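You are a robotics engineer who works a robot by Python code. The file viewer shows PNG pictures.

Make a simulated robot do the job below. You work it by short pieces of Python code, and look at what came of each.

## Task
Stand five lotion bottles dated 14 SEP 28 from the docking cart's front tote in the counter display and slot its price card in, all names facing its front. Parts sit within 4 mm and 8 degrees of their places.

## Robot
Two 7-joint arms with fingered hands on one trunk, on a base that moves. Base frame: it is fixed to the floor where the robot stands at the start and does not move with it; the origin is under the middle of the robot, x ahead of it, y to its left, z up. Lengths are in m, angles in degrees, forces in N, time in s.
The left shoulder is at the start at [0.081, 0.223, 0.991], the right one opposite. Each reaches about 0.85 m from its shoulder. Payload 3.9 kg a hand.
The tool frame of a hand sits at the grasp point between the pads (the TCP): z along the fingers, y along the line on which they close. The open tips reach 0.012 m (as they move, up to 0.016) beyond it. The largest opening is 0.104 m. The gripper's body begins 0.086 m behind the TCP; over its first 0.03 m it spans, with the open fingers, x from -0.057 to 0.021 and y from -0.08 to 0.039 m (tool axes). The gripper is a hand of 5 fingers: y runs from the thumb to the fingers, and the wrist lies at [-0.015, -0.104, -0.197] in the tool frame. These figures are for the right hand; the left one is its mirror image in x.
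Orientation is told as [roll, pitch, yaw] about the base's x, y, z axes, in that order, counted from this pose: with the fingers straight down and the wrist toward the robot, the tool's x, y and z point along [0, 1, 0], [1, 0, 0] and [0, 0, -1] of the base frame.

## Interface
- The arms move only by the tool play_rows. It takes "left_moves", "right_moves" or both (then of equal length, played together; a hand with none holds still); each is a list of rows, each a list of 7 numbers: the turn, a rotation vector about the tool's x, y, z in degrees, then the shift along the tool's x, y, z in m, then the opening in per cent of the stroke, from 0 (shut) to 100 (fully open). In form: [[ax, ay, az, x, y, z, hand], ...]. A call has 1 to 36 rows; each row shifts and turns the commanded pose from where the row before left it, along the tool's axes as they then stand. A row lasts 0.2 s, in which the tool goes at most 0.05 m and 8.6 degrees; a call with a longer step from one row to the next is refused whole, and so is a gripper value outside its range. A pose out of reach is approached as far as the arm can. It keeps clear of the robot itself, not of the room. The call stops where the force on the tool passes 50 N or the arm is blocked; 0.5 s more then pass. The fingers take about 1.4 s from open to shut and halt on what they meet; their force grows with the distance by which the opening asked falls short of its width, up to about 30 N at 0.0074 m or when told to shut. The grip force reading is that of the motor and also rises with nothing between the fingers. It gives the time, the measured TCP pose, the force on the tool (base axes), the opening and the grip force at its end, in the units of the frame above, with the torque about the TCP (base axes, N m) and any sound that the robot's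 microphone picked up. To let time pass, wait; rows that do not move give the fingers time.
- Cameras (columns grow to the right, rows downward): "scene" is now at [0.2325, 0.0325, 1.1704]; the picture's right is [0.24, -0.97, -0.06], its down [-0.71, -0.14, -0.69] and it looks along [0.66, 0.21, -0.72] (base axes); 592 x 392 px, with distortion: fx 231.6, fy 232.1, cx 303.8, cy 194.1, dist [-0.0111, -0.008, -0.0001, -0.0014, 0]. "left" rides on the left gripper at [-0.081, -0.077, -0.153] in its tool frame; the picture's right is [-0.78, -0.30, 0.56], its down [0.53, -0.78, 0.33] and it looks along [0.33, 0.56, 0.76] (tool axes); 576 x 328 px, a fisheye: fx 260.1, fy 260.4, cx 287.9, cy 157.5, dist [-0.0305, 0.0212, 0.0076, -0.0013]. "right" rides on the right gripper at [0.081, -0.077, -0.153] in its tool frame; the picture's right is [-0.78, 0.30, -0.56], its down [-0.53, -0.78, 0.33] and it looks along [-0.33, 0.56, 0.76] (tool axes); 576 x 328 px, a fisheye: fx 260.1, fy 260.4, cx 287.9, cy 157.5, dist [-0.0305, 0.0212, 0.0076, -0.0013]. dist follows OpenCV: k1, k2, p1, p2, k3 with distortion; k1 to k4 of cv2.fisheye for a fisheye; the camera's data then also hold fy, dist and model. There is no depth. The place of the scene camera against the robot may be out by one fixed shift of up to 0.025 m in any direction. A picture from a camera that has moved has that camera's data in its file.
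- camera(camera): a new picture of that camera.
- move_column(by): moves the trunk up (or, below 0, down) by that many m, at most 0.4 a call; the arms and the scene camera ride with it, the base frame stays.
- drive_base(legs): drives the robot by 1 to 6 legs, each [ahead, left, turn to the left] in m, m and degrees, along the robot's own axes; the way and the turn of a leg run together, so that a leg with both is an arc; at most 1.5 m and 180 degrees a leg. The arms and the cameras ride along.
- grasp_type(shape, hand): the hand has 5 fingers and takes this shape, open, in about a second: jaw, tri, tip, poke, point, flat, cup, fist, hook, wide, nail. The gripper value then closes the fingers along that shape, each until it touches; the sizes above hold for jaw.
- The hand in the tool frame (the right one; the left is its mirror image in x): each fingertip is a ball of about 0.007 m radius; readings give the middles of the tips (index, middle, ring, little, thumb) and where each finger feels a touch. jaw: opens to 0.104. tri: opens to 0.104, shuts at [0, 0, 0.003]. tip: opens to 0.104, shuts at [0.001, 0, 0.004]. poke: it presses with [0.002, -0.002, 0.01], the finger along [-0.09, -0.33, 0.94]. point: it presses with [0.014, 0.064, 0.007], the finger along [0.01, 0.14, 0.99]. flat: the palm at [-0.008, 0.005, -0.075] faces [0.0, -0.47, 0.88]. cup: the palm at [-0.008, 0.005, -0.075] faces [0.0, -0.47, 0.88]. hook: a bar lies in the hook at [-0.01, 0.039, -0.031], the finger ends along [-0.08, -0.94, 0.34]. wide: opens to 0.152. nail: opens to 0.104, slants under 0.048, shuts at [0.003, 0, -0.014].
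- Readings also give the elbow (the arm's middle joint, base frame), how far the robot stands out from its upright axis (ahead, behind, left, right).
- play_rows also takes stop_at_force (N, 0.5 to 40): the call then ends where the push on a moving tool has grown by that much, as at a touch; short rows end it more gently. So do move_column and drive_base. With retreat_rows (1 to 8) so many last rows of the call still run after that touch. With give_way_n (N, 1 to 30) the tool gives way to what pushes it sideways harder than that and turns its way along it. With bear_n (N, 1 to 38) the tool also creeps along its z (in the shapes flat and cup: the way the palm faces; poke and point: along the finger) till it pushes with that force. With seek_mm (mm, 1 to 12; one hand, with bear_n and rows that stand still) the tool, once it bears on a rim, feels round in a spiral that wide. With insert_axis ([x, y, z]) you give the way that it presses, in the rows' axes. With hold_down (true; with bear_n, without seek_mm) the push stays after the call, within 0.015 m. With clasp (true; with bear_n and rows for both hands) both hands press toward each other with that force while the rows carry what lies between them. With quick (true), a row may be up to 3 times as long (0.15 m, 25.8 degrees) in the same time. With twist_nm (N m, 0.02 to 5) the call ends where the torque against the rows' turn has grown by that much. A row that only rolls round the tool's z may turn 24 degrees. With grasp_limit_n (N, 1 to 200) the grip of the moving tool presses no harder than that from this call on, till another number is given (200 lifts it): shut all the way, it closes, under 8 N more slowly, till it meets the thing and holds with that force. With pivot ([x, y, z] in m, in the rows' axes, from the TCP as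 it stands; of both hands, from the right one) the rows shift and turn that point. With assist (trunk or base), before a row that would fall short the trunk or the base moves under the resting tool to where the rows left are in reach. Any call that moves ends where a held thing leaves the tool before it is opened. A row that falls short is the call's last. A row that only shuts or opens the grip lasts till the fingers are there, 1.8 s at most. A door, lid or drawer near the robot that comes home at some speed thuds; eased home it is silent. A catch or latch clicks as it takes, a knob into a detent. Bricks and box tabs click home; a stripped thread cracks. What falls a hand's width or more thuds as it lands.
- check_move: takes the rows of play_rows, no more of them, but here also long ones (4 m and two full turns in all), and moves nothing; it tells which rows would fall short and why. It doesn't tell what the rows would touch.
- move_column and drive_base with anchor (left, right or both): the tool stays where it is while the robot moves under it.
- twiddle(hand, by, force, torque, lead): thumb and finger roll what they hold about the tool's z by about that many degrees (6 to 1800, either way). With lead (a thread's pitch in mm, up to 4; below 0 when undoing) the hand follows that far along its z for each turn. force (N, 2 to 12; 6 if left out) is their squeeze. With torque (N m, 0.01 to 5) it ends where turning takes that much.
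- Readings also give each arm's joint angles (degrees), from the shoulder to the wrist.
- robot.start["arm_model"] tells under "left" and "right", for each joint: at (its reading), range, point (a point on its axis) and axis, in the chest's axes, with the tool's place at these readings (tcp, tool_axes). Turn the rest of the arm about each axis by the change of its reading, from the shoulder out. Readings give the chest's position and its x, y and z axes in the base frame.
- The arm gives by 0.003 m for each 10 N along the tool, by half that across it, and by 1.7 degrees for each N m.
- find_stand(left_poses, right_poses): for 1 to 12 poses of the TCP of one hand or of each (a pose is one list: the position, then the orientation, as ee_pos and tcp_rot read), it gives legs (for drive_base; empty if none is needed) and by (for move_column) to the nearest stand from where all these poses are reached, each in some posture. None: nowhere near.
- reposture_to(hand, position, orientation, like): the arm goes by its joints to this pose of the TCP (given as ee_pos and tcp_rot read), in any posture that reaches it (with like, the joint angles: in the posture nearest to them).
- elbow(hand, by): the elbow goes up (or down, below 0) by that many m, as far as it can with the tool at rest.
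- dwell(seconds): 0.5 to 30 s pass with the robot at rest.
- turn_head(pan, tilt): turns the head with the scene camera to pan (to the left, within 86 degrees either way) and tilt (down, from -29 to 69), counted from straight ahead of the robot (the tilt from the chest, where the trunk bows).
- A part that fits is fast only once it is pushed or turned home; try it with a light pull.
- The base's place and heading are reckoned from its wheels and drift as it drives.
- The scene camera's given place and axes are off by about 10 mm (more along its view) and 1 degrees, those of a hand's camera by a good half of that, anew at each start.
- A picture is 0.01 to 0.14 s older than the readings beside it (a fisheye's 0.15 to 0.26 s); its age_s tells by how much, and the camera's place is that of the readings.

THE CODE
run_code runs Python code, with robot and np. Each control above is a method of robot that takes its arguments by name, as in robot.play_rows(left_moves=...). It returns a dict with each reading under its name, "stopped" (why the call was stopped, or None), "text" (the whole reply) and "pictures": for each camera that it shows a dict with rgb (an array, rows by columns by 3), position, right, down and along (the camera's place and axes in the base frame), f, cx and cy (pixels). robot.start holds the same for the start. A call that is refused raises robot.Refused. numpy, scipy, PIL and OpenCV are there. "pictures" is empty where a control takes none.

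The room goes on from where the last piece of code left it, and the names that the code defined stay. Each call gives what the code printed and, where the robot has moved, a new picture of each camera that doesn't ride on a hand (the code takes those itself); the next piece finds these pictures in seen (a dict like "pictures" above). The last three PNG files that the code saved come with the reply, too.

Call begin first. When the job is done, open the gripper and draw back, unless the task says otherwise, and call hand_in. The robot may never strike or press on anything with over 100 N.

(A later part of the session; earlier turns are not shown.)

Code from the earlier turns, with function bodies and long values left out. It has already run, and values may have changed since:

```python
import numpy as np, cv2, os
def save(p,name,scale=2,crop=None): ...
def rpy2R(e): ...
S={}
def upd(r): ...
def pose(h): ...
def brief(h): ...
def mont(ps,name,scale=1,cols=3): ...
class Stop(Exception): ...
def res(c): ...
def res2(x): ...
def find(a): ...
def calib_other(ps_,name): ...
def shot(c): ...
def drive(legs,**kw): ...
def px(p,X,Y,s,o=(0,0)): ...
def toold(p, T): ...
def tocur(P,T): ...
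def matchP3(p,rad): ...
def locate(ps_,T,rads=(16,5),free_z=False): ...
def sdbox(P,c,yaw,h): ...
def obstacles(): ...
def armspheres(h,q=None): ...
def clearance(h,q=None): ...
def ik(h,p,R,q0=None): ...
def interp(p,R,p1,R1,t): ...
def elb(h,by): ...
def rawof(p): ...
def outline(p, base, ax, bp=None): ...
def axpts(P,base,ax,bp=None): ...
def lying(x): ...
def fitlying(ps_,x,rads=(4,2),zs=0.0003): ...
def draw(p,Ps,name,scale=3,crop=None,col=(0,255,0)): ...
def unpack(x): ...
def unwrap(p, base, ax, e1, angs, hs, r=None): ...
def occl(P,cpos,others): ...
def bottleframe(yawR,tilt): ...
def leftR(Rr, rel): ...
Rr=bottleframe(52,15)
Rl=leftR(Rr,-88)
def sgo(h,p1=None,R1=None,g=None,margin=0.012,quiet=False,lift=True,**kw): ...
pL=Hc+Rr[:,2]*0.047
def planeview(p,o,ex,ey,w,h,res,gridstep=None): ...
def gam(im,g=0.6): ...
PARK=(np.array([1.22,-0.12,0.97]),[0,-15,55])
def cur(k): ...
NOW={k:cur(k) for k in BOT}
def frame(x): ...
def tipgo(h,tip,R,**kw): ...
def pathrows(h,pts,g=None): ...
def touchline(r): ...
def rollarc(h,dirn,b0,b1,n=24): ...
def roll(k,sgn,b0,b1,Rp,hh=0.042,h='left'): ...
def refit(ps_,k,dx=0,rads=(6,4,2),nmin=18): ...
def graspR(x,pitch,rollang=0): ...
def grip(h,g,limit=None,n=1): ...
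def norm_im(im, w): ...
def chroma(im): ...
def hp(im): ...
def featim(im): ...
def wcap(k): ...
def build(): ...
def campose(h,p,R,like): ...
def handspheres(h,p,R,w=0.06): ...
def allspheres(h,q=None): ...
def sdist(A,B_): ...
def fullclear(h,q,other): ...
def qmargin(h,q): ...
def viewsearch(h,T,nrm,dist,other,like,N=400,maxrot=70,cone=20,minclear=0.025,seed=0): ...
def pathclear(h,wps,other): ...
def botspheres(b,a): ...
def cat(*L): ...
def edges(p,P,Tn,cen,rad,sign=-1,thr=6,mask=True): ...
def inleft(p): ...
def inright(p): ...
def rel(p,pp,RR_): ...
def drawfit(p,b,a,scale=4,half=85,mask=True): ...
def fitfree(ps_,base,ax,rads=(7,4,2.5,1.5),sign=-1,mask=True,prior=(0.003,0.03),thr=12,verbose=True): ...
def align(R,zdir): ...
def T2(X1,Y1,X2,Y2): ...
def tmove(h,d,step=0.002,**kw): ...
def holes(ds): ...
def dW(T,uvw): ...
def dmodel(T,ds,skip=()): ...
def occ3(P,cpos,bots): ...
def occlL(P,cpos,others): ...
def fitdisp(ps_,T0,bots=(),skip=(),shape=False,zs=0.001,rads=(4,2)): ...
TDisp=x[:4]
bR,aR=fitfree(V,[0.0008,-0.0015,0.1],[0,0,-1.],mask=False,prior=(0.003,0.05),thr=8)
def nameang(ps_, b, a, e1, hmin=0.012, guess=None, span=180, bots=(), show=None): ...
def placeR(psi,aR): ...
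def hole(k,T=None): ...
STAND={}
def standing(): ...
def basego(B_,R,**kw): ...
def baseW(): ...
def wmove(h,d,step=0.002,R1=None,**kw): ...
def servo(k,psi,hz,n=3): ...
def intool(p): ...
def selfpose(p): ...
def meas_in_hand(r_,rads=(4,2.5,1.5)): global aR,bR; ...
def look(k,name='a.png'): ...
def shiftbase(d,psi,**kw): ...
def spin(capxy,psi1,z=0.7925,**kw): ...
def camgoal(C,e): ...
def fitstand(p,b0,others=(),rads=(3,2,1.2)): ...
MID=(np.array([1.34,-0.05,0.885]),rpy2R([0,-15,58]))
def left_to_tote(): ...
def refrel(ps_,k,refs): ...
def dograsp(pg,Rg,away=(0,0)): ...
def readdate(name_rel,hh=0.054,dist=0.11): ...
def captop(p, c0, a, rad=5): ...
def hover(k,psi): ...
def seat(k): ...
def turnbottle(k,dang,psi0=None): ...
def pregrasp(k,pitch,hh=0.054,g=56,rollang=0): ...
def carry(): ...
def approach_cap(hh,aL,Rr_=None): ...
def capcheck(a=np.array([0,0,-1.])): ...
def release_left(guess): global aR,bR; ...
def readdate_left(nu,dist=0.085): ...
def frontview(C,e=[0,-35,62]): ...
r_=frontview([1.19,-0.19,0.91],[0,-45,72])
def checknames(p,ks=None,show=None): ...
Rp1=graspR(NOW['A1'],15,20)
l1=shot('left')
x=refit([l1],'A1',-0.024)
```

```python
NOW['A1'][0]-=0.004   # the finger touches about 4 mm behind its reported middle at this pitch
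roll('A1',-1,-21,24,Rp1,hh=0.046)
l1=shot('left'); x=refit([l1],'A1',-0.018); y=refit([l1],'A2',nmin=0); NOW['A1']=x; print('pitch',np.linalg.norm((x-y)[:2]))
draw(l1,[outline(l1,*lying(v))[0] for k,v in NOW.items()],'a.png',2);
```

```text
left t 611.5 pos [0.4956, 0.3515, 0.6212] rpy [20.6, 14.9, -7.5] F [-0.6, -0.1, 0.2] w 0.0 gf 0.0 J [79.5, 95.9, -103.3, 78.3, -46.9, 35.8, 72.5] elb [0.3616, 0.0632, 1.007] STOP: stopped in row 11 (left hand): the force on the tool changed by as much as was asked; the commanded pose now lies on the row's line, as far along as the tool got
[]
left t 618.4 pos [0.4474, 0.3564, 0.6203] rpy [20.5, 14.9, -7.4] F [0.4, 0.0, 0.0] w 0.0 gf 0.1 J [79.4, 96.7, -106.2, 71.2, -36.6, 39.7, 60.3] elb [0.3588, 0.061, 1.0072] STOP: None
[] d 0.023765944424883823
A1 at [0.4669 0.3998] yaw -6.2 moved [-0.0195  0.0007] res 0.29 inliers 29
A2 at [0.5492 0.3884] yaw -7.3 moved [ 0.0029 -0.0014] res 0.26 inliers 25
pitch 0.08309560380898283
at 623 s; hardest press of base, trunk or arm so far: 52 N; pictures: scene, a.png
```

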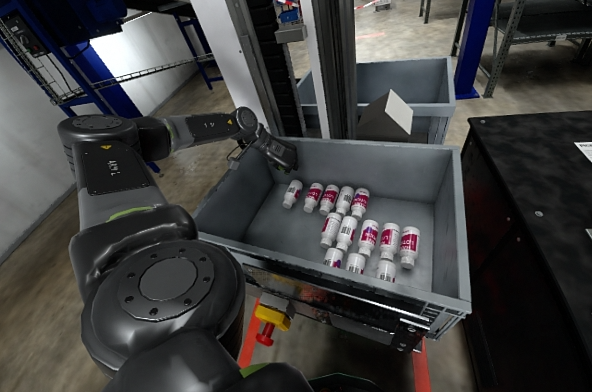

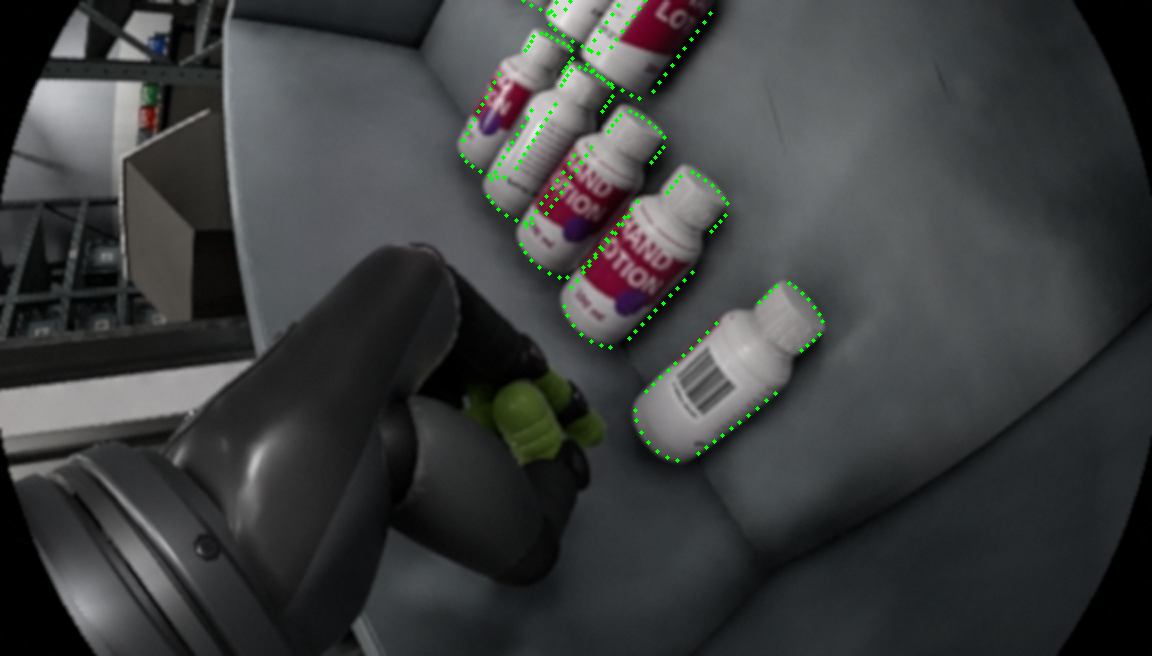

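```python
NOW['A1'][0]-=0.005
Rp1=graspR(NOW['A1'],21,20)
roll('A1',-1,-11,14,Rp1,hh=0.046)
l1=shot('left'); x=refit([l1],'A1',-0.007); y=refit([l1],'A2',nmin=0); NOW['A1']=x; P_=np.linalg.norm((x-y)[:2]); print('pitch',P_)
if P_<0.09: raise Stop('gap')
x=pregrasp('A1',21,0.055,56,8)
```

```text
left t 628.2 pos [0.4632, 0.3553, 0.6227] rpy [20.0, 21.5, -6.2] F [0.0, -0.3, 0.9] w 0.0 gf 0.1 J [70.7, 96.4, -95.0, 77.9, -56.3, 36.0, 79.9] elb [0.359, 0.063, 1.0147] STOP: stopped in row 12 (left hand): the force on the tool changed by as much as was asked; the commanded pose now lies on the row's line, as far along as the tool got
[]
left t 632.2 pos [0.4377, 0.3574, 0.6205] rpy [19.9, 21.6, -6.1] F [0.1, -0.1, -0.6] w 0.0 gf 0.1 J [70.7, 97.0, -97.0, 74.2, -49.6, 37.0, 72.2] elb [0.3611, 0.0638, 1.0098] STOP: None
[] d 0.013203302458268793
A1 at [0.4559 0.4017] yaw -5.8 moved [-0.0061  0.0019] res 0.25 inliers 26
A2 at [0.5513 0.389 ] yaw -7.6 moved [ 0.005  -0.0007] res 0.23 inliers 21
pitch 0.09627788427524231
left t 642.1 pos [0.4516, 0.3454, 0.6332] rpy [7.9, 21.1, -5.9] F [-0.3, 0.8, 0.2] w 0.0574 gf 0.1 J [67.0, 93.9, -87.1, 70.0, -56.0, 51.9, 85.4] elb [0.3696, 0.0762, 1.0075] STOP: None
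   clear (0.0151, 'palm', 'wall_back')
A1 at [0.4551 0.4017] yaw -6.1 moved [-0.0007  0.    ] res 0.27 inliers 53
at 643 s; hardest press of base, trunk or arm so far: 52 N; pictures: scene, a.png
```

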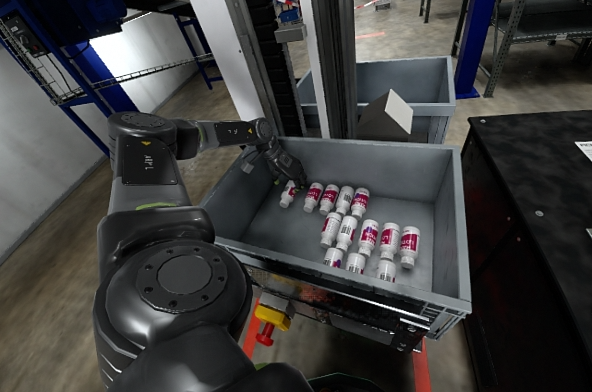

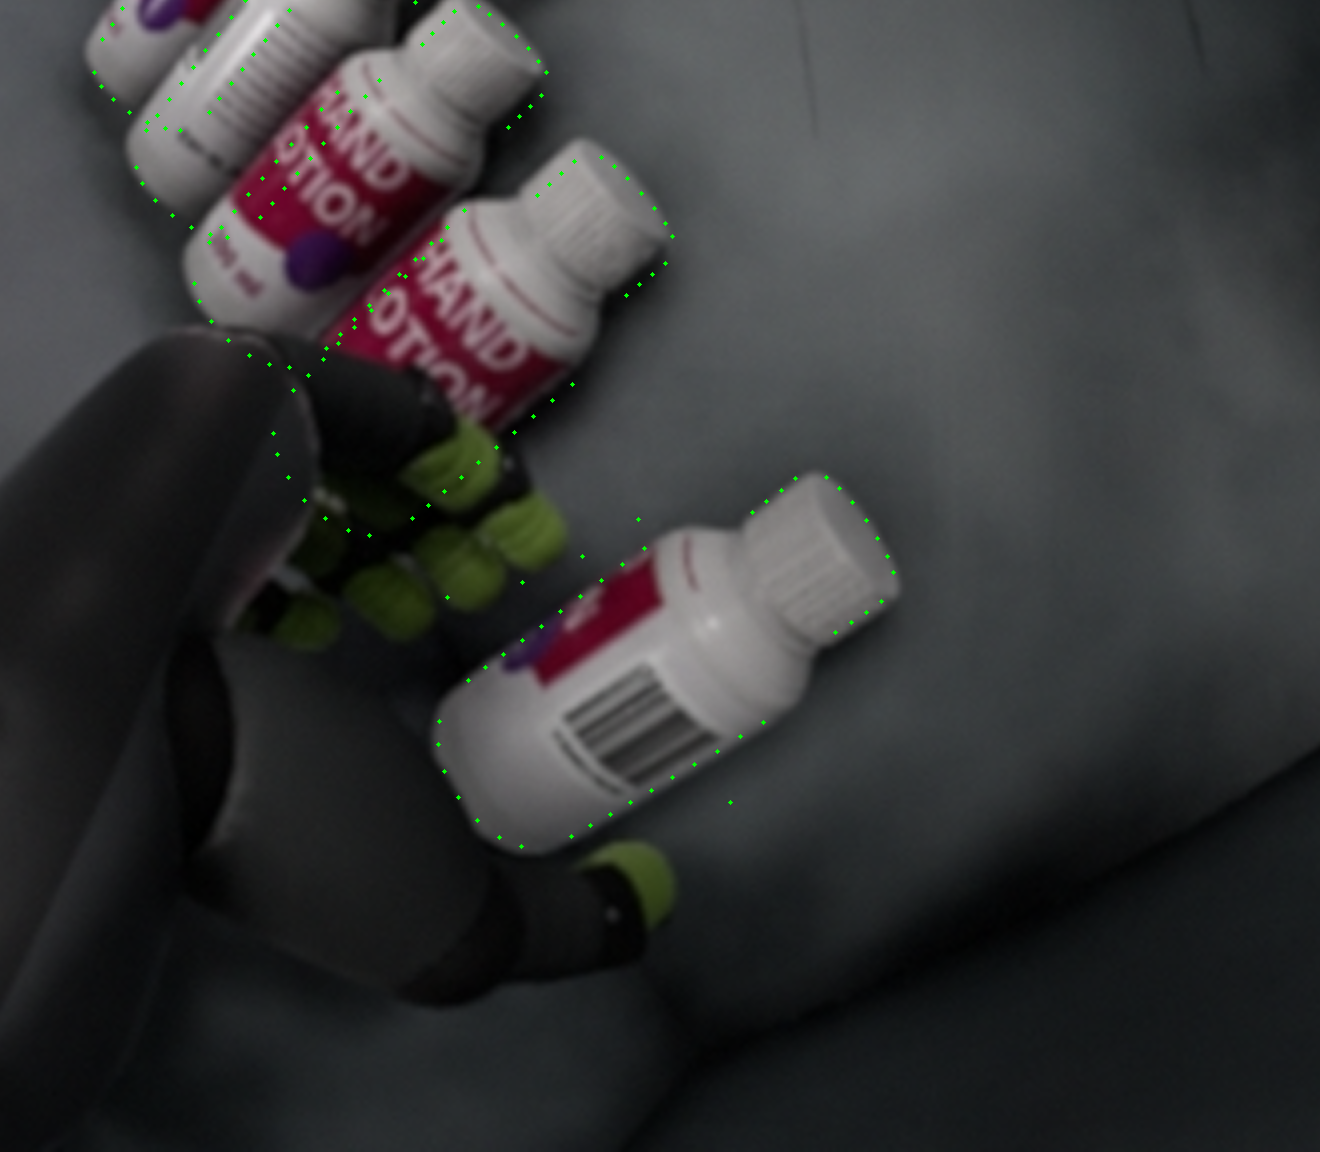

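```python
import inspect
print(x)
print({k:np.round(v,4) for k,v in NOW.items()})
brief() if False else None
```

```text
[ 0.4551  0.4017 -0.1057  0.5881]
{'A1': array([ 0.4559,  0.4017, -0.1016,  0.5881]), 'A2': array([ 0.5463,  0.3898, -0.136 ,  0.5881]), 'A3': array([ 0.6025,  0.3837, -0.1386,  0.5881]), 'A4': array([ 0.6545,  0.3788, -0.1218,  0.5881]), 'A5': array([ 0.7043,  0.3731, -0.1128,  0.5881]), 'B3': array([ 0.6264,  0.2647, -0.1102,  0.5881]), 'B4': array([ 0.6766,  0.2553, -0.1445,  0.5881]), 'B5': array([ 0.7385,  0.2481, -0.1332,  0.5881]), 'B6': array([ 0.7957,  0.2434, -0.116 ,  0.5881]), 'B7': array([ 0.8492,  0.2356, -0.1521,  0.5881]), 'C1': array([ 0.6477,  0.1434, -0.1328,  0.5881]), 'C2': array([ 0.7074,  0.1358, -0.1041,  0.5881]), 'C3': array([ 0.7844,  0.1262, -0.1187,  0.5881])}
at 643 s; hardest press of base, trunk or arm so far: 52 N; pictures: none, as the robot has not moved
```

```python
NOW['A1']=x; Rg=graspR(x,21,8); b,a,far=frame(x); pg=b+a*0.055-Rg[:,2]*0.002
tips=pg+np.array(S['left_fingertips'])@Rg.T; print(tips, tips[:,2].min()-0.007, 'floor', x[3]-0.0228)
pg=pg+[0,0,0.002]
dograsp(pg,Rg,(0.002,0))
```

```text
[[0.4815 0.338  0.5728]
 [0.484  0.3547 0.5754]
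 [0.4887 0.3697 0.5803]
 [0.4963 0.3827 0.5921]
 [0.4157 0.3504 0.5999]] 0.5657821541432438 floor 0.565293297992332
left t 644.8 pos [0.4485, 0.347, 0.5929] rpy [7.9, 21.1, -5.9] F [-0.9, -0.4, 0.2] w 0.0574 gf 0.1 J [63.4, 89.3, -90.0, 64.7, -50.1, 47.5, 80.0] elb [0.3844, 0.0878, 0.9883] STOP: None
   clear (0.0137, 'palm', 'wall_back')
[]
left t 646.5 pos [0.4485, 0.3469, 0.5932] rpy [8.0, 21.1, -5.9] F [-0.1, 0.5, -0.5] w 0.0381 gf 13.6 J [63.4, 89.3, -89.9, 64.8, -50.1, 47.5, 80.0] elb [0.3844, 0.0878, 0.9883] STOP: None
['left_touch: [[-0.0059, 0.0213, 0.004], [0.0107, 0.0208, 0.0044], [0.0265, 0.0194, 0.0021], -, [-0.0006, -0.0222, 0.0031]]']
left t 648.5 pos [0.452, 0.3449, 0.6233] rpy [8.0, 21.1, -5.9] F [0.5, -0.9, 0.1] w 0.0376 gf 13.9 J [65.2, 92.8, -86.8, 69.0, -54.8, 50.6, 84.4] elb [0.3757, 0.0797, 0.9983] STOP: None
['left_touch: [[-0.0062, 0.0215, 0.0028], [0.0108, 0.0223, 0.004], [0.0268, 0.0187, 0.0024], -, [-0.001, -0.023, 0.0042]]']
at 648 s; hardest press of base, trunk or arm so far: 52 N; pictures: scene, b.png
```

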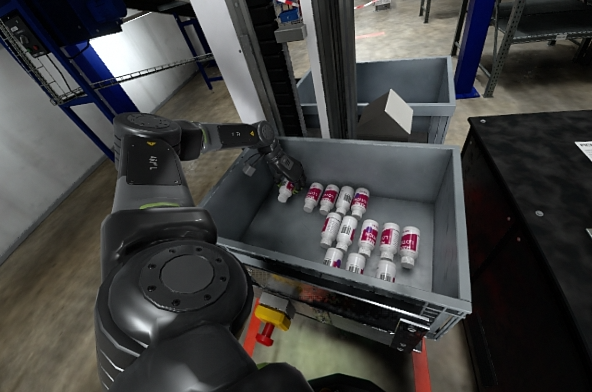

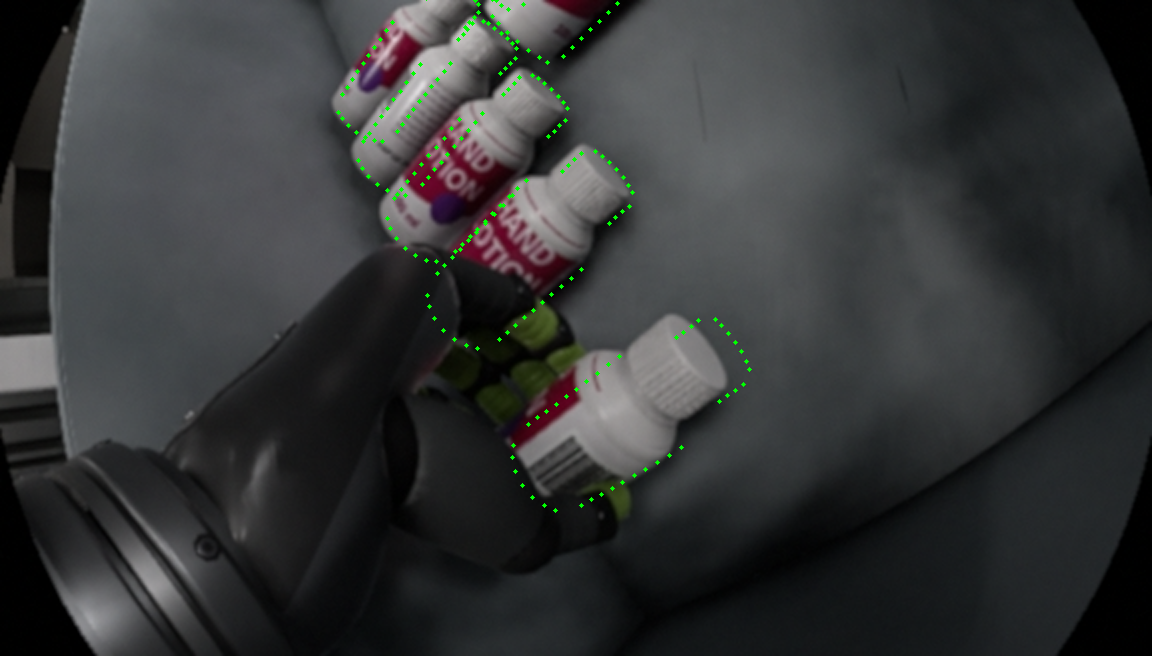

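```python
xA1=NOW.pop('A1'); carry()
r2=readdate(280,0.055)
print(r2 is None)
```

```text
left t 663.9 pos [1.0811, 0.0588, 0.9895] rpy [-90.8, -15.2, 53.8] F [-1.4, -0.1, -1.0] w 0.0375 gf 14.4 J [90.1, 53.0, -84.9, 118.0, 138.4, 21.0, 18.6] elb [0.5724, 0.1716, 0.9551] STOP: None
   clear (0.1089, 'wrist', 'wall_far')
['left_touch: [[-0.0058, 0.0218, 0.0047], [0.0112, 0.0218, 0.0044], [0.0276, 0.0185, 0.0024], -, [-0.0006, -0.0229, 0.0038]]']
1.16 [1.2218 0.1033 0.8914] [ 16.6362 -37.6219  75.7988] 0.07 [ 92.  40. -78.  90.  62. -20.  32.] 0.06976680336143783
right t 666.5 pos [1.2202, 0.1043, 0.8903] rpy [16.4, -37.5, 76.0] F [0.1, 0.0, 0.7] w 0.0416 gf 0.1 J [90.3, 39.9, -75.8, 91.2, 62.2, -20.7, 31.6] elb [1.2548, -0.409, 0.9494] STOP: None
   clear (0.2033, 'upper', 'cart2')
False
at 666 s; hardest press of base, trunk or arm so far: 52 N; pictures: scene, a.png
```

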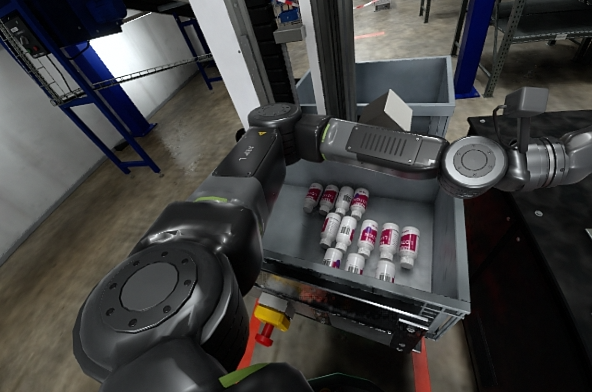

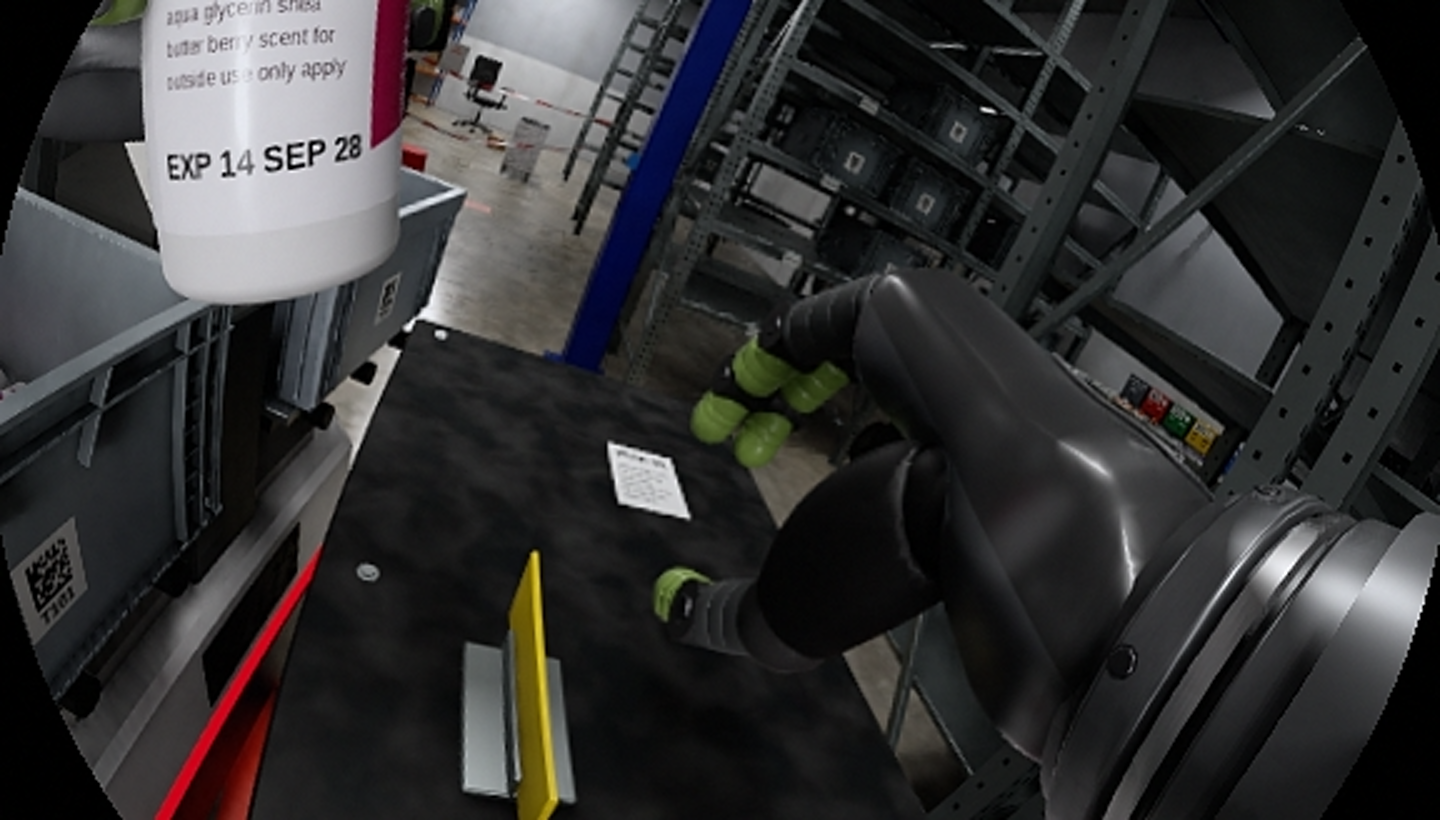

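```python
pl_,Rl_=pose('left'); b0=pl_+Rl_@np.array([0.055,-0.002,0.0]); a0=-Rl_[:,0]
oth=cat(allspheres('left'),botspheres(b0,a0))
print(pathclear('right',[(np.array([1.24,-0.06,0.97]),rpy2R([0,-15,55]))],oth))
sgo('right',[1.24,-0.06,0.97],[0,-15,55])
sgo('left',pL,Rl); sgo('right',[1.15,-0.05,1.02],Rr); ct=approach_cap(0.055,[-0.988,0.07,-0.139])
```

```text
0.07331215956794869
right t 669.2 pos [1.2399, -0.0615, 0.9696] rpy [0.1, -15.2, 55.4] F [-0.7, 0.4, 0.6] w 0.0416 gf 0.1 J [108.5, 50.9, -71.1, 115.1, 60.0, -78.6, 54.9] elb [1.2566, -0.4708, 1.0324] STOP: None
   clear (0.2236, 'upper', 'cart2')
left t 670.7 pos [1.081, 0.0409, 0.9193] rpy [-90.1, -14.8, 53.7] F [-0.2, 0.8, -1.0] w 0.0378 gf 13.7 J [78.4, 50.7, -84.0, 117.1, 124.6, 24.0, 22.7] elb [0.575, 0.1648, 0.9092] STOP: None
   clear (0.0434, 'wrist', 'wall_far')
right t 671.8 pos [1.1486, -0.048, 1.0198] rpy [-0.4, -15.0, 52.1] F [0.3, 0.3, -0.6] w 0.0416 gf 0.1 J [119.1, 37.7, -70.2, 118.0, 64.2, -95.0, 69.5] elb [1.2456, -0.3964, 1.0762] STOP: None
   clear (0.2391, 'upper', 'cart2')
  cap fit [-0.0037  0.0034] 8 0.4
cap top in tool [-0.0024 -0.0006  0.0192]
right t 678.4 pos [1.0725, 0.0353, 0.9654] rpy [-7.8, -10.9, 51.5] F [-0.1, 0.5, 0.4] w 0.0503 gf 0.1 J [120.8, 14.8, -84.9, 105.2, 60.5, -96.8, 79.8] elb [1.1892, -0.2819, 1.1078] STOP: None
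  cap fit [-0.0001  0.0006] 11 0.31
cap top in tool [ 0.0008  0.0005 -0.006 ]
at 678 s; hardest press of base, trunk or arm so far: 52 N; pictures: scene, a.png
```

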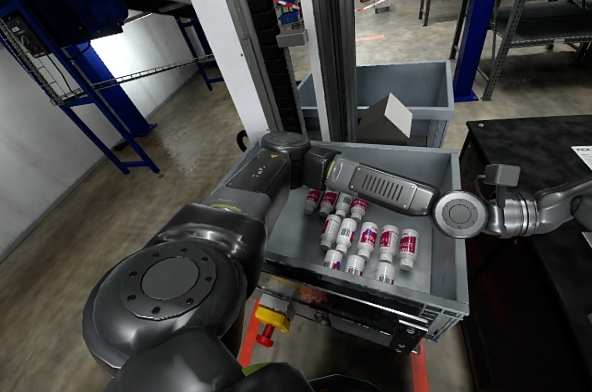

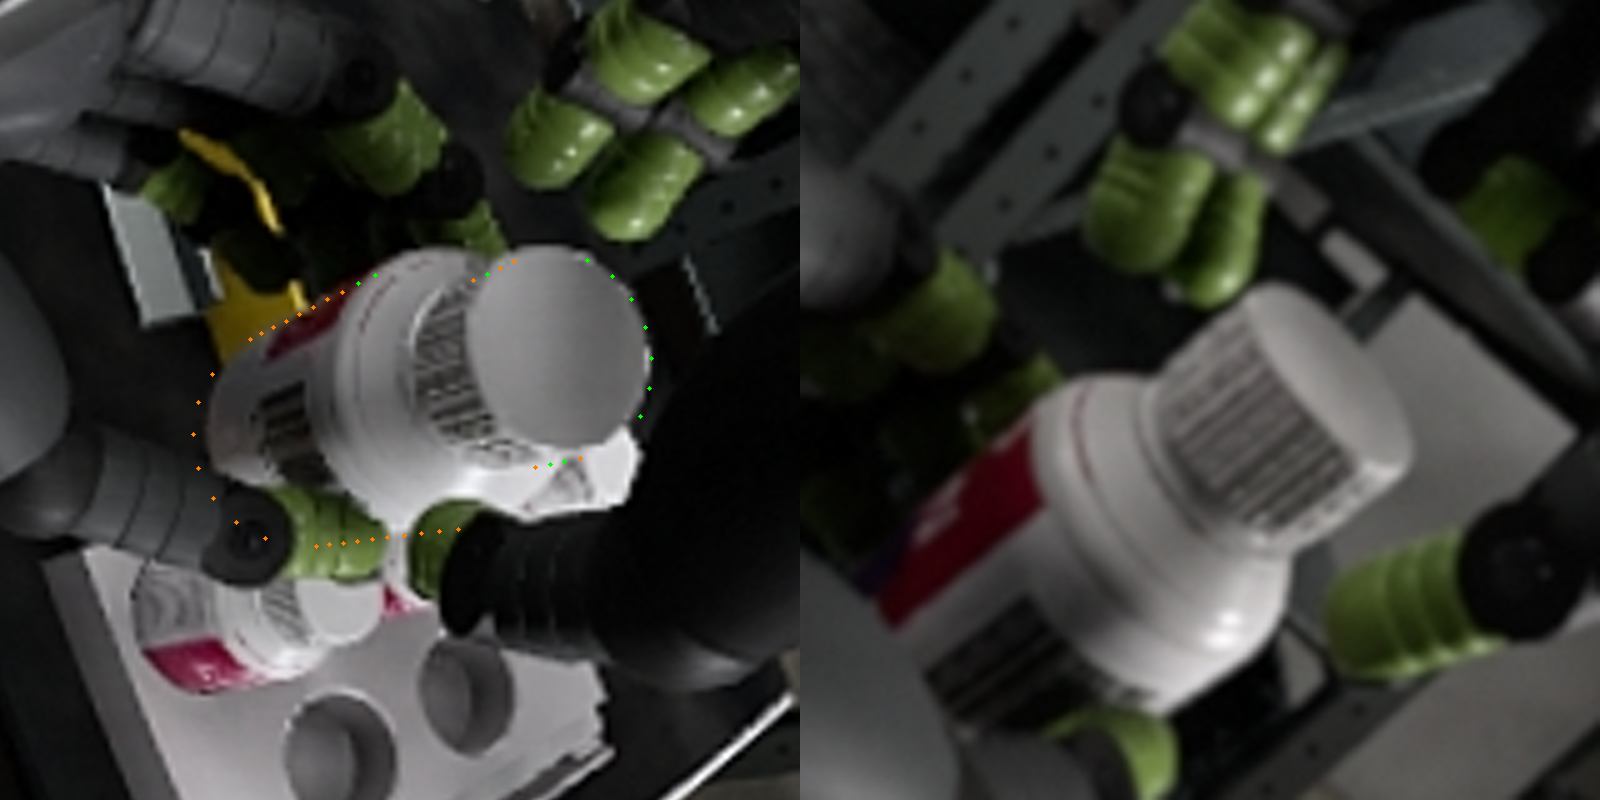

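```python
grip('right',0,15,n=5)
print(S['right_opening'] if 'right_opening' in S else '', S['right_fingertips'])
nu=release_left((280-88-181)%360)
```

```text
right t 680.9 pos [1.0723, 0.0353, 0.9653] rpy [-7.8, -10.9, 51.6] F [-0.8, 1.3, 0.3] w 0.0226 gf 10.3 J [120.8, 14.8, -84.9, 105.3, 60.5, -96.7, 79.8] elb [1.1892, -0.2819, 1.1078] STOP: None
['left_touch: [[-0.0059, 0.0221, 0.0023], [0.0111, 0.0222, 0.0026], [0.0272, 0.0197, 0.0024], -, [0.0007, -0.0225, 0.0028]]', 'right_touch: [[0.0059, 0.011, 0.0032], [-0.0081, 0.0111, 0.0038], -, -, [-0.0009, -0.0173, 0.003]]']
 [[0.0088, 0.0153, 0.0039], [-0.0094, 0.0162, 0.0036], [-0.0247, -0.0085, -0.0638], [-0.0359, -0.0074, -0.0674], [0.0002, -0.0231, 0.0035]]
left t 682.5 pos [1.0814, 0.0407, 0.9204] rpy [-90.4, -14.7, 53.6] F [0.9, -0.4, -0.3] w 0.0705 gf 0.1 J [76.6, 50.2, -83.3, 115.9, 122.5, 23.5, 23.9] elb [0.5757, 0.159, 0.9143] STOP: None
['right_touch: [[0.0055, 0.0113, 0.0043], [-0.0088, 0.0107, 0.004], -, -, [-0.0005, -0.0178, 0.0034]]']
fit shift [ 0.0017 -0.0003  0.0002] tilt [0.967  0.8455] inl 28 of 30
  in hand base [0.0024 0.0009 0.0971] cap [ 0.003  -0.0012 -0.0004] tilt [ 0.3941 -1.2222]
name - yaw 22.5 0.061 guess 11 yaw needed -108.2250881456985
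left t 686.3 pos [0.9575, 0.1273, 0.9501] rpy [-90.7, -15.1, 54.1] F [0.3, 0.0, 0.1] w 0.0706 gf 0.0 J [71.2, 74.9, -73.9, 118.5, 67.5, 18.6, 86.6] elb [0.4457, 0.1267, 0.96] STOP: None
   clear (0.1112, 'palm', 'wall_far')
at 686 s; hardest press of base, trunk or arm so far: 52 N; pictures: scene, b.png
```

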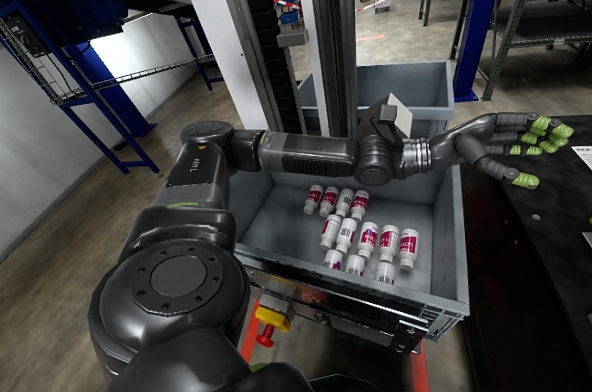

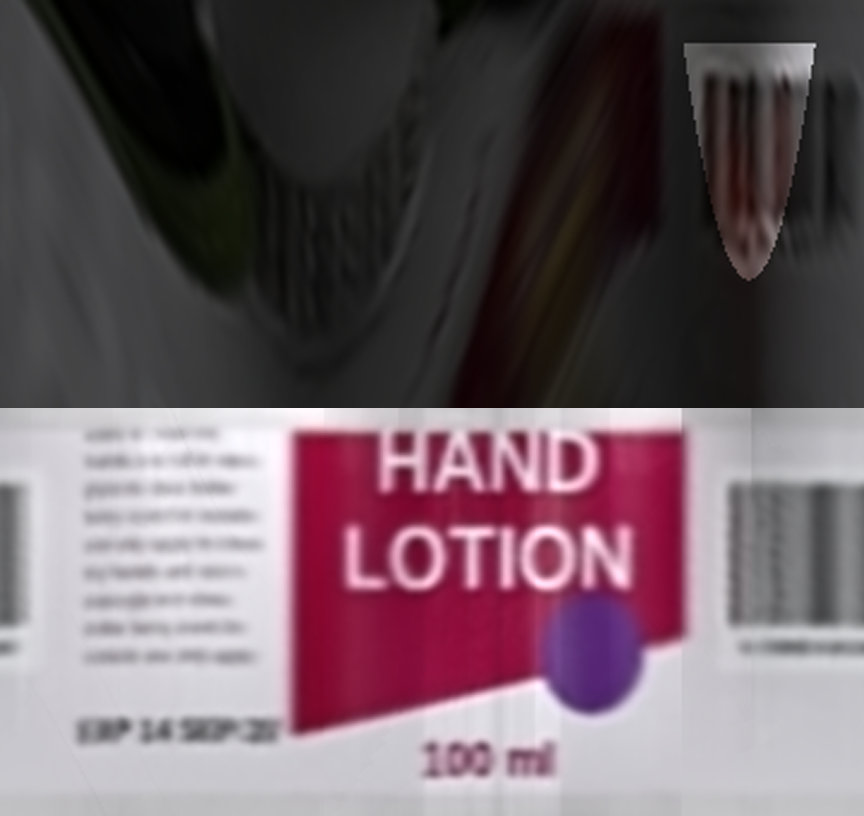

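```python
print(STAND.keys(), hole('h5'), hole('h4'))
sgo('right',[1.15,-0.06,0.98],placeR(35,aR))
hover('h5',20)
```

```text
dict_keys(['h3', 'h2', 'h1']) [ 1.2539 -0.0543  0.7167] [ 1.1889 -0.0592  0.7167]
right t 687.7 pos [1.1491, -0.059, 0.979] rpy [0.0, 1.1, 35.3] F [0.0, 0.1, -1.3] w 0.0227 gf 15.1 J [119.9, 33.3, -78.7, 109.5, 74.1, -102.0, 82.6] elb [1.2349, -0.3787, 1.0996] STOP: None
   clear (0.2482, 'upper', 'shelf')
fit shift [-0.0007 -0.0001 -0.0004] tilt [1.2034 0.1421] inl 22 of 26
  in hand base [0.0004 0.0018 0.0971] cap [ 0.0027 -0.0016 -0.0003] tilt [ 1.3503 -1.9654]
disp [1.2184 0.01   0.7146] 4.25 [] n 68 res 0.28
  offset [0.0025 0.0029] height 0.0327 tilt [-0.8657  0.6959]
fit shift [-0.0003  0.0005  0.0004] tilt [-0.1457 -0.4494] inl 23 of 26
  in hand base [0.0003 0.0015 0.0969] cap [ 0.0028 -0.0011 -0.0006] tilt [ 1.4598 -1.5061]
disp [1.2178 0.0116 0.7166] 4.4 [] n 59 res 0.23
  offset [-0.0004  0.0002] height 0.0071 tilt [0.3136 0.2069]
fit shift [-0.0003  0.0005  0.0001] tilt [0.832  0.2061] inl 27 of 29
  in hand base [-0.0007  0.0026  0.097 ] cap [ 0.0028 -0.001  -0.0004] tilt [ 2.0628 -2.114 ]
disp [1.2169 0.0087 0.7167] 4.4 [] n 58 res 0.03
  offset [-0.0016 -0.0001] height 0.0029 tilt [-0.8366  0.1407]
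fit shift [-0.      0.0001  0.0003] tilt [-0.2451  0.3189] inl 28 of 29
  in hand base [-0.0001  0.0027  0.0969] cap [ 0.0027 -0.0012 -0.0005] tilt [ 1.6874 -2.2582]
disp [1.2177 0.009  0.7166] 4.22 [] n 52 res 0.25
  offset [ 0.0008 -0.0008] height 0.0017 tilt [-0.0512 -0.2943]
at 699 s; hardest press of base, trunk or arm so far: 52 N; pictures: scene, a.png
```

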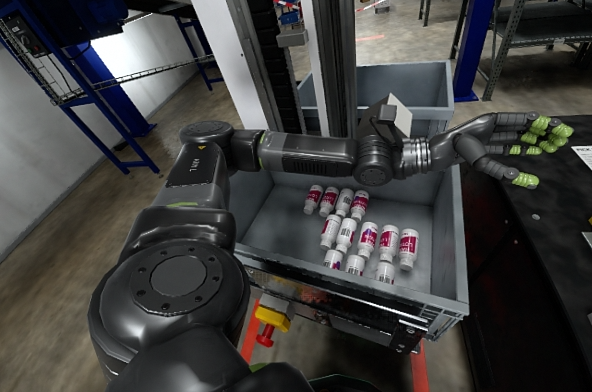

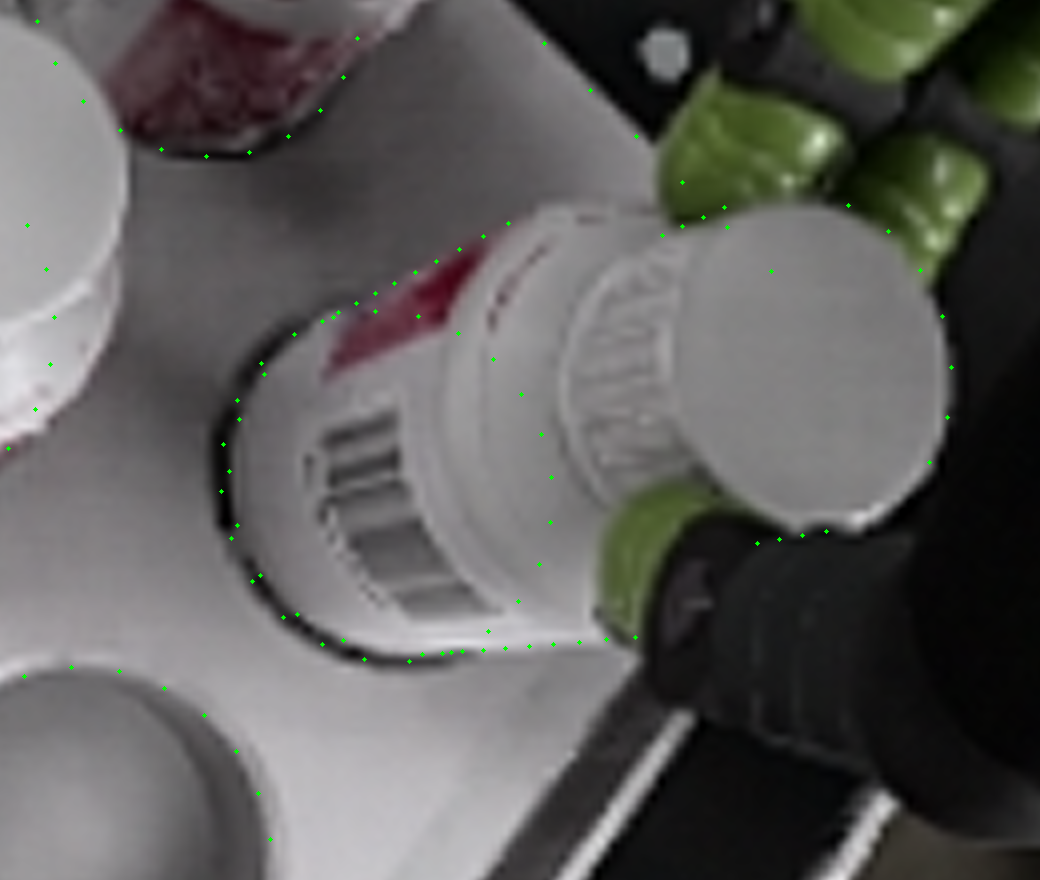

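```python
seat('h5')
brief('right')
r_=shot('right'); save(r_,'a.png',2)
```

```text
right t 706.0 pos [1.2566, -0.0534, 0.7872] rpy [1.8, 2.1, 20.0] F [0.4, 0.3, 0.7] w 0.023 gf 15.1 J [100.4, 39.5, -90.3, 102.4, 52.7, -86.8, 91.5] elb [1.2513, -0.4032, 0.9989] STOP: stopped in row 31 (right hand): the force on the tool changed by as much as was asked; the commanded pose now lies on the row's line, as far along as the tool got
sank 0.029 [0.59, -0.08, 0.27] ['right_touch: [[0.006, 0.0113, 0.0028], [-0.0082, 0.0107, 0.0028], -, -, [-0.0005, -0.0185, 0.0029]]']
cap [ 1.2538 -0.0541] [ 1.2539 -0.0543  0.7167]
right t 708.2 pos [1.2564, -0.0535, 0.787] rpy [1.9, 2.1, 20.0] F [-0.3, -0.5, -0.4] w 0.0422 gf 0.0 J [100.3, 39.5, -90.3, 102.5, 52.7, -86.8, 91.5] elb [1.2513, -0.4032, 0.9989] STOP: None
[]
right t 710.5 pos [1.2556, -0.0542, 0.8456] rpy [1.9, 2.1, 20.0] F [-0.1, 0.6, -0.1] w 0.0422 gf 0.1 J [104.9, 39.3, -86.2, 102.2, 57.7, -91.9, 88.1] elb [1.2514, -0.3996, 1.0205] STOP: None
at 710 s; hardest press of base, trunk or arm so far: 52 N; pictures: scene, a.png
```

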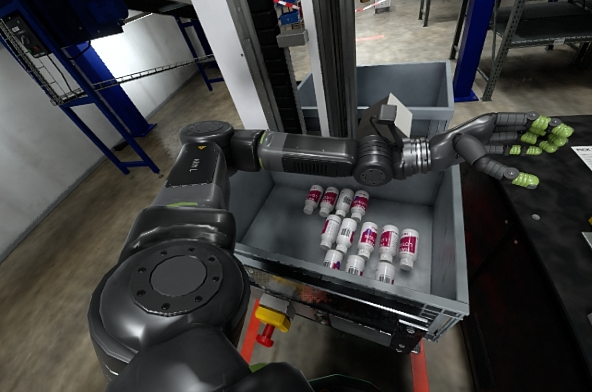

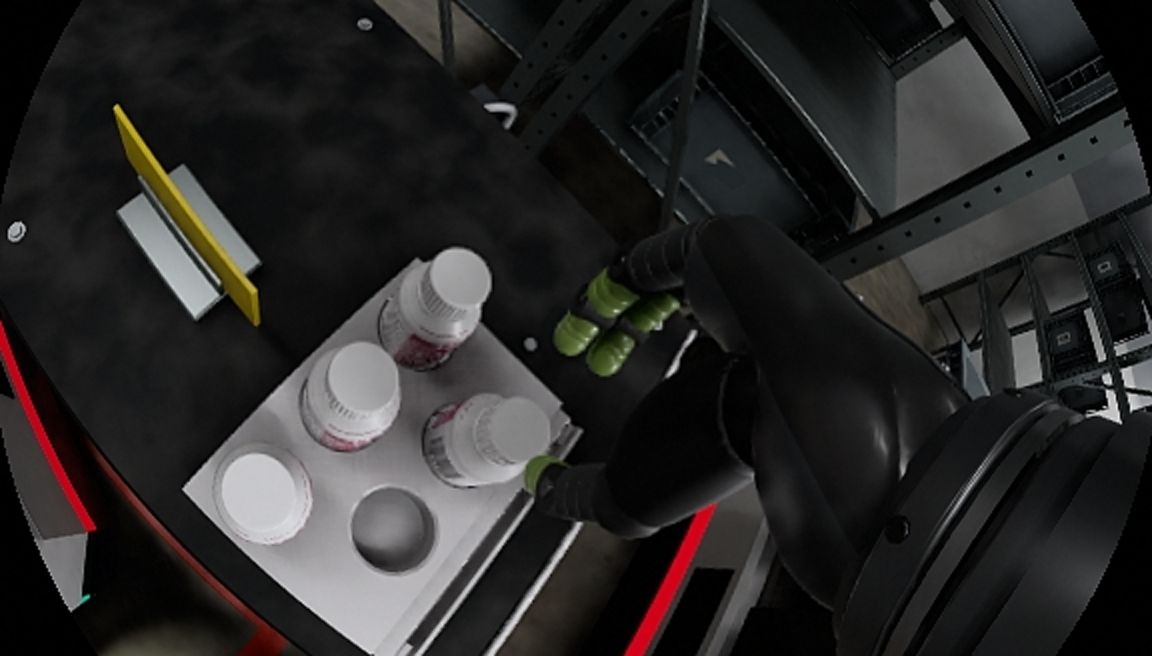

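```python
turnbottle('h5',-65)
sgo('right',*MID,quiet=True)
pic=frontview([1.21,-0.19,0.91],[0,-45,72])
out=checknames(pic,['h5']); save(pic,'a.png',2)
```

```text
cap fit [0.     0.0004] 7 0.56
  cap offset in tool [ 0.0005 -0.0034]
right t 720.5 pos [1.2538, -0.055, 0.7927] rpy [0.0, -0.2, 92.1] F [0.5, -0.1, 0.0] w 0.0237 gf 8.3 J [95.2, 50.0, -82.6, 95.1, 86.1, -54.6, -1.4] elb [1.2578, -0.4658, 0.9824] STOP: None
['right_touch: [[0.0054, 0.0139, 0.0044], [-0.0073, 0.015, 0.004], -, -, [-0.0011, -0.0146, 0.0025]]']
right t 724.4 pos [1.2541, -0.0574, 0.7905] rpy [-0.3, 0.1, 27.1] F [0.0, 0.8, 0.3] w 0.0245 gf 8.9 J [97.5, 40.7, -86.5, 104.9, 49.1, -86.9, 83.7] elb [1.2532, -0.4079, 0.9859] STOP: None
['right_touch: [[0.0056, 0.0138, 0.0033], [-0.0079, 0.0155, 0.0032], -, -, [-0.0014, -0.0141, 0.0026]]'] (0.1582, 'palm', 'bench')
right t 726.2 pos [1.2544, -0.0571, 0.7928] rpy [-0.4, 0.1, 27.3] F [0.6, -0.1, -0.8] w 0.0409 gf 0.1 J [97.6, 40.7, -86.4, 105.0, 49.3, -87.0, 83.6] elb [1.2532, -0.4079, 0.9859] STOP: None
[]
tcp [ 1.3425 -0.0577  0.8517] path clear 0.022402194201924255
disp [1.2172 0.005  0.7193] 4.38 [] n 27 res 0.12
h5 off well centre mm [ 0.3  2.7 -4.1] edges 25 0.22 NAME ANGLE 50.6 cost 0.291
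at 733 s; hardest press of base, trunk or arm so far: 52 N; pictures: scene, c.png, a.png
```

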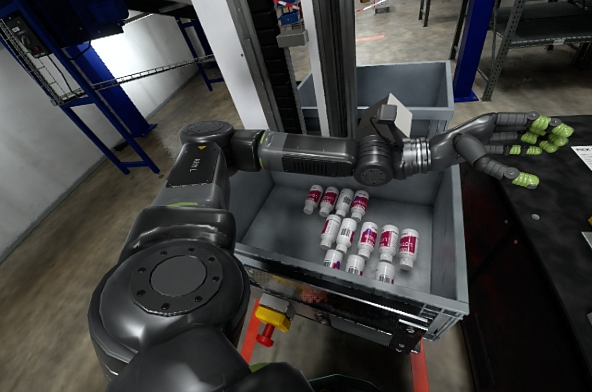

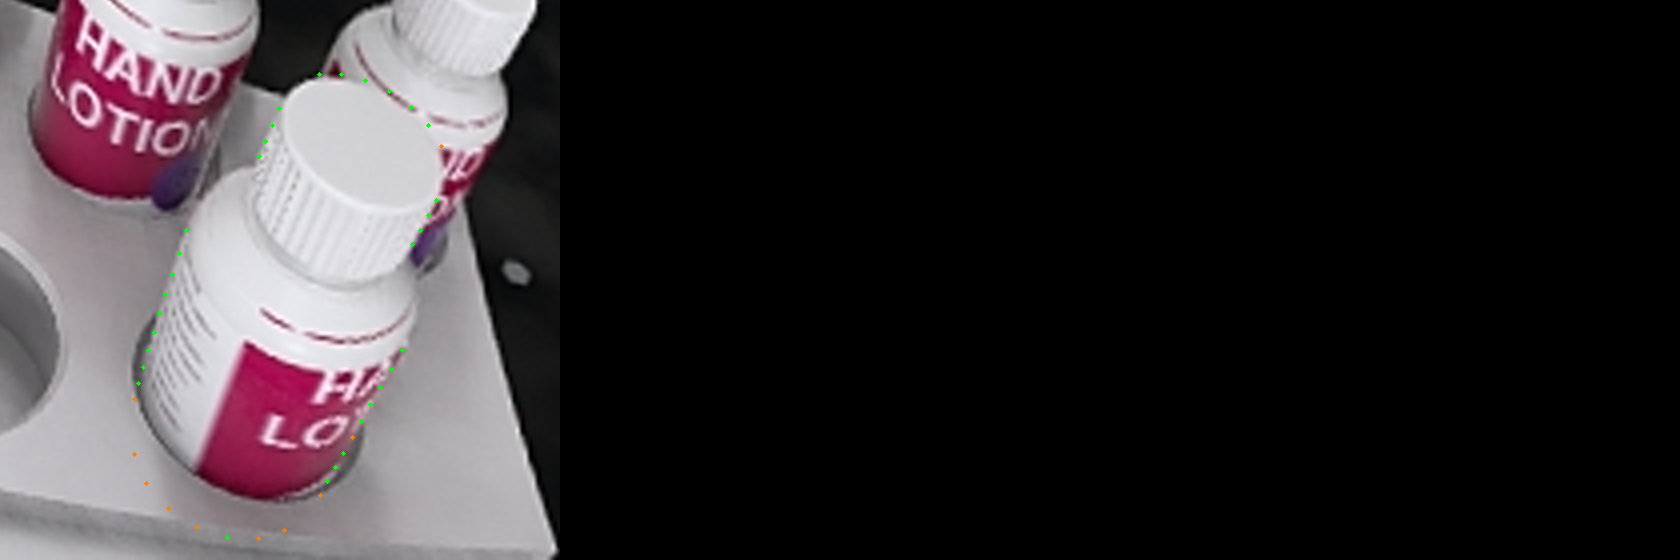

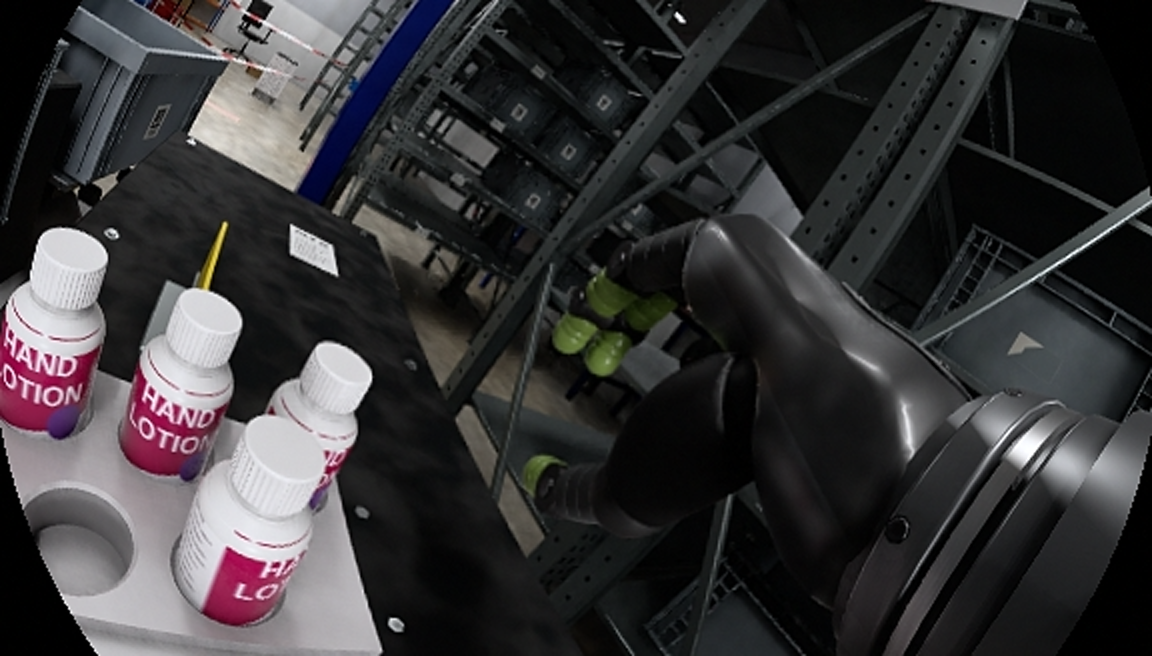

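```python
sgo('right',*MID,quiet=True)
turnbottle('h5',-52)
sgo('right',*MID,quiet=True)
pic=frontview([1.22,-0.20,0.91],[0,-45,72])
out=checknames(pic,['h5','h1','h2']); save(pic,'a.png',2)
```

```text
cap fit [-0.0014  0.0023] 10 0.86
  cap offset in tool [ 0.0006 -0.0014]
right t 743.3 pos [1.2578, -0.0536, 0.7922] rpy [0.1, 0.0, 86.0] F [-0.4, -0.5, -0.2] w 0.0215 gf 10.6 J [100.1, 50.7, -87.4, 97.5, 82.6, -53.5, 8.8] elb [1.262, -0.465, 0.9902] STOP: None
['right_touch: [[0.0068, 0.0148, 0.0038], [-0.0074, 0.0122, 0.004], -, -, [0.0003, -0.0148, 0.0028]]']
right t 746.3 pos [1.2578, -0.0548, 0.7942] rpy [-0.3, -0.1, 34.0] F [0.6, -0.2, 0.7] w 0.0211 gf 10.5 J [101.7, 42.9, -90.3, 105.5, 52.1, -80.2, 78.4] elb [1.2562, -0.4194, 0.9961] STOP: None
['right_touch: [[0.0072, 0.0138, 0.0041], [-0.0068, 0.0123, 0.0044], -, -, [0.0012, -0.0165, 0.003]]'] (0.1611, 'palm', 'bench')
right t 748.2 pos [1.2574, -0.0553, 0.7943] rpy [-0.2, -0.1, 34.1] F [1.4, -0.6, 0.1] w 0.0395 gf 0.2 J [101.7, 42.9, -90.3, 105.5, 52.2, -80.3, 78.4] elb [1.2562, -0.4194, 0.9961] STOP: None
[]
tcp [ 1.3525 -0.0677  0.8517] path clear 0.027300915205852906
disp [1.2157 0.0061 0.7182] 4.4 [] n 27 res 0.14
h5 off well centre mm [-1.2  1.  -2.9] edges 23 0.22 NAME ANGLE -2.6 cost 0.261
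h1 off well centre mm [-1.1  2.5 -4.5] edges 21 0.03 NAME ANGLE 0.1 cost 0.21
h2 off well centre mm [-1.2  4.2 -5.2] edges 23 0.2 NAME ANGLE -1.1 cost 0.288
at 755 s; hardest press of base, trunk or arm so far: 52 N; pictures: scene, c.png, a.png
```

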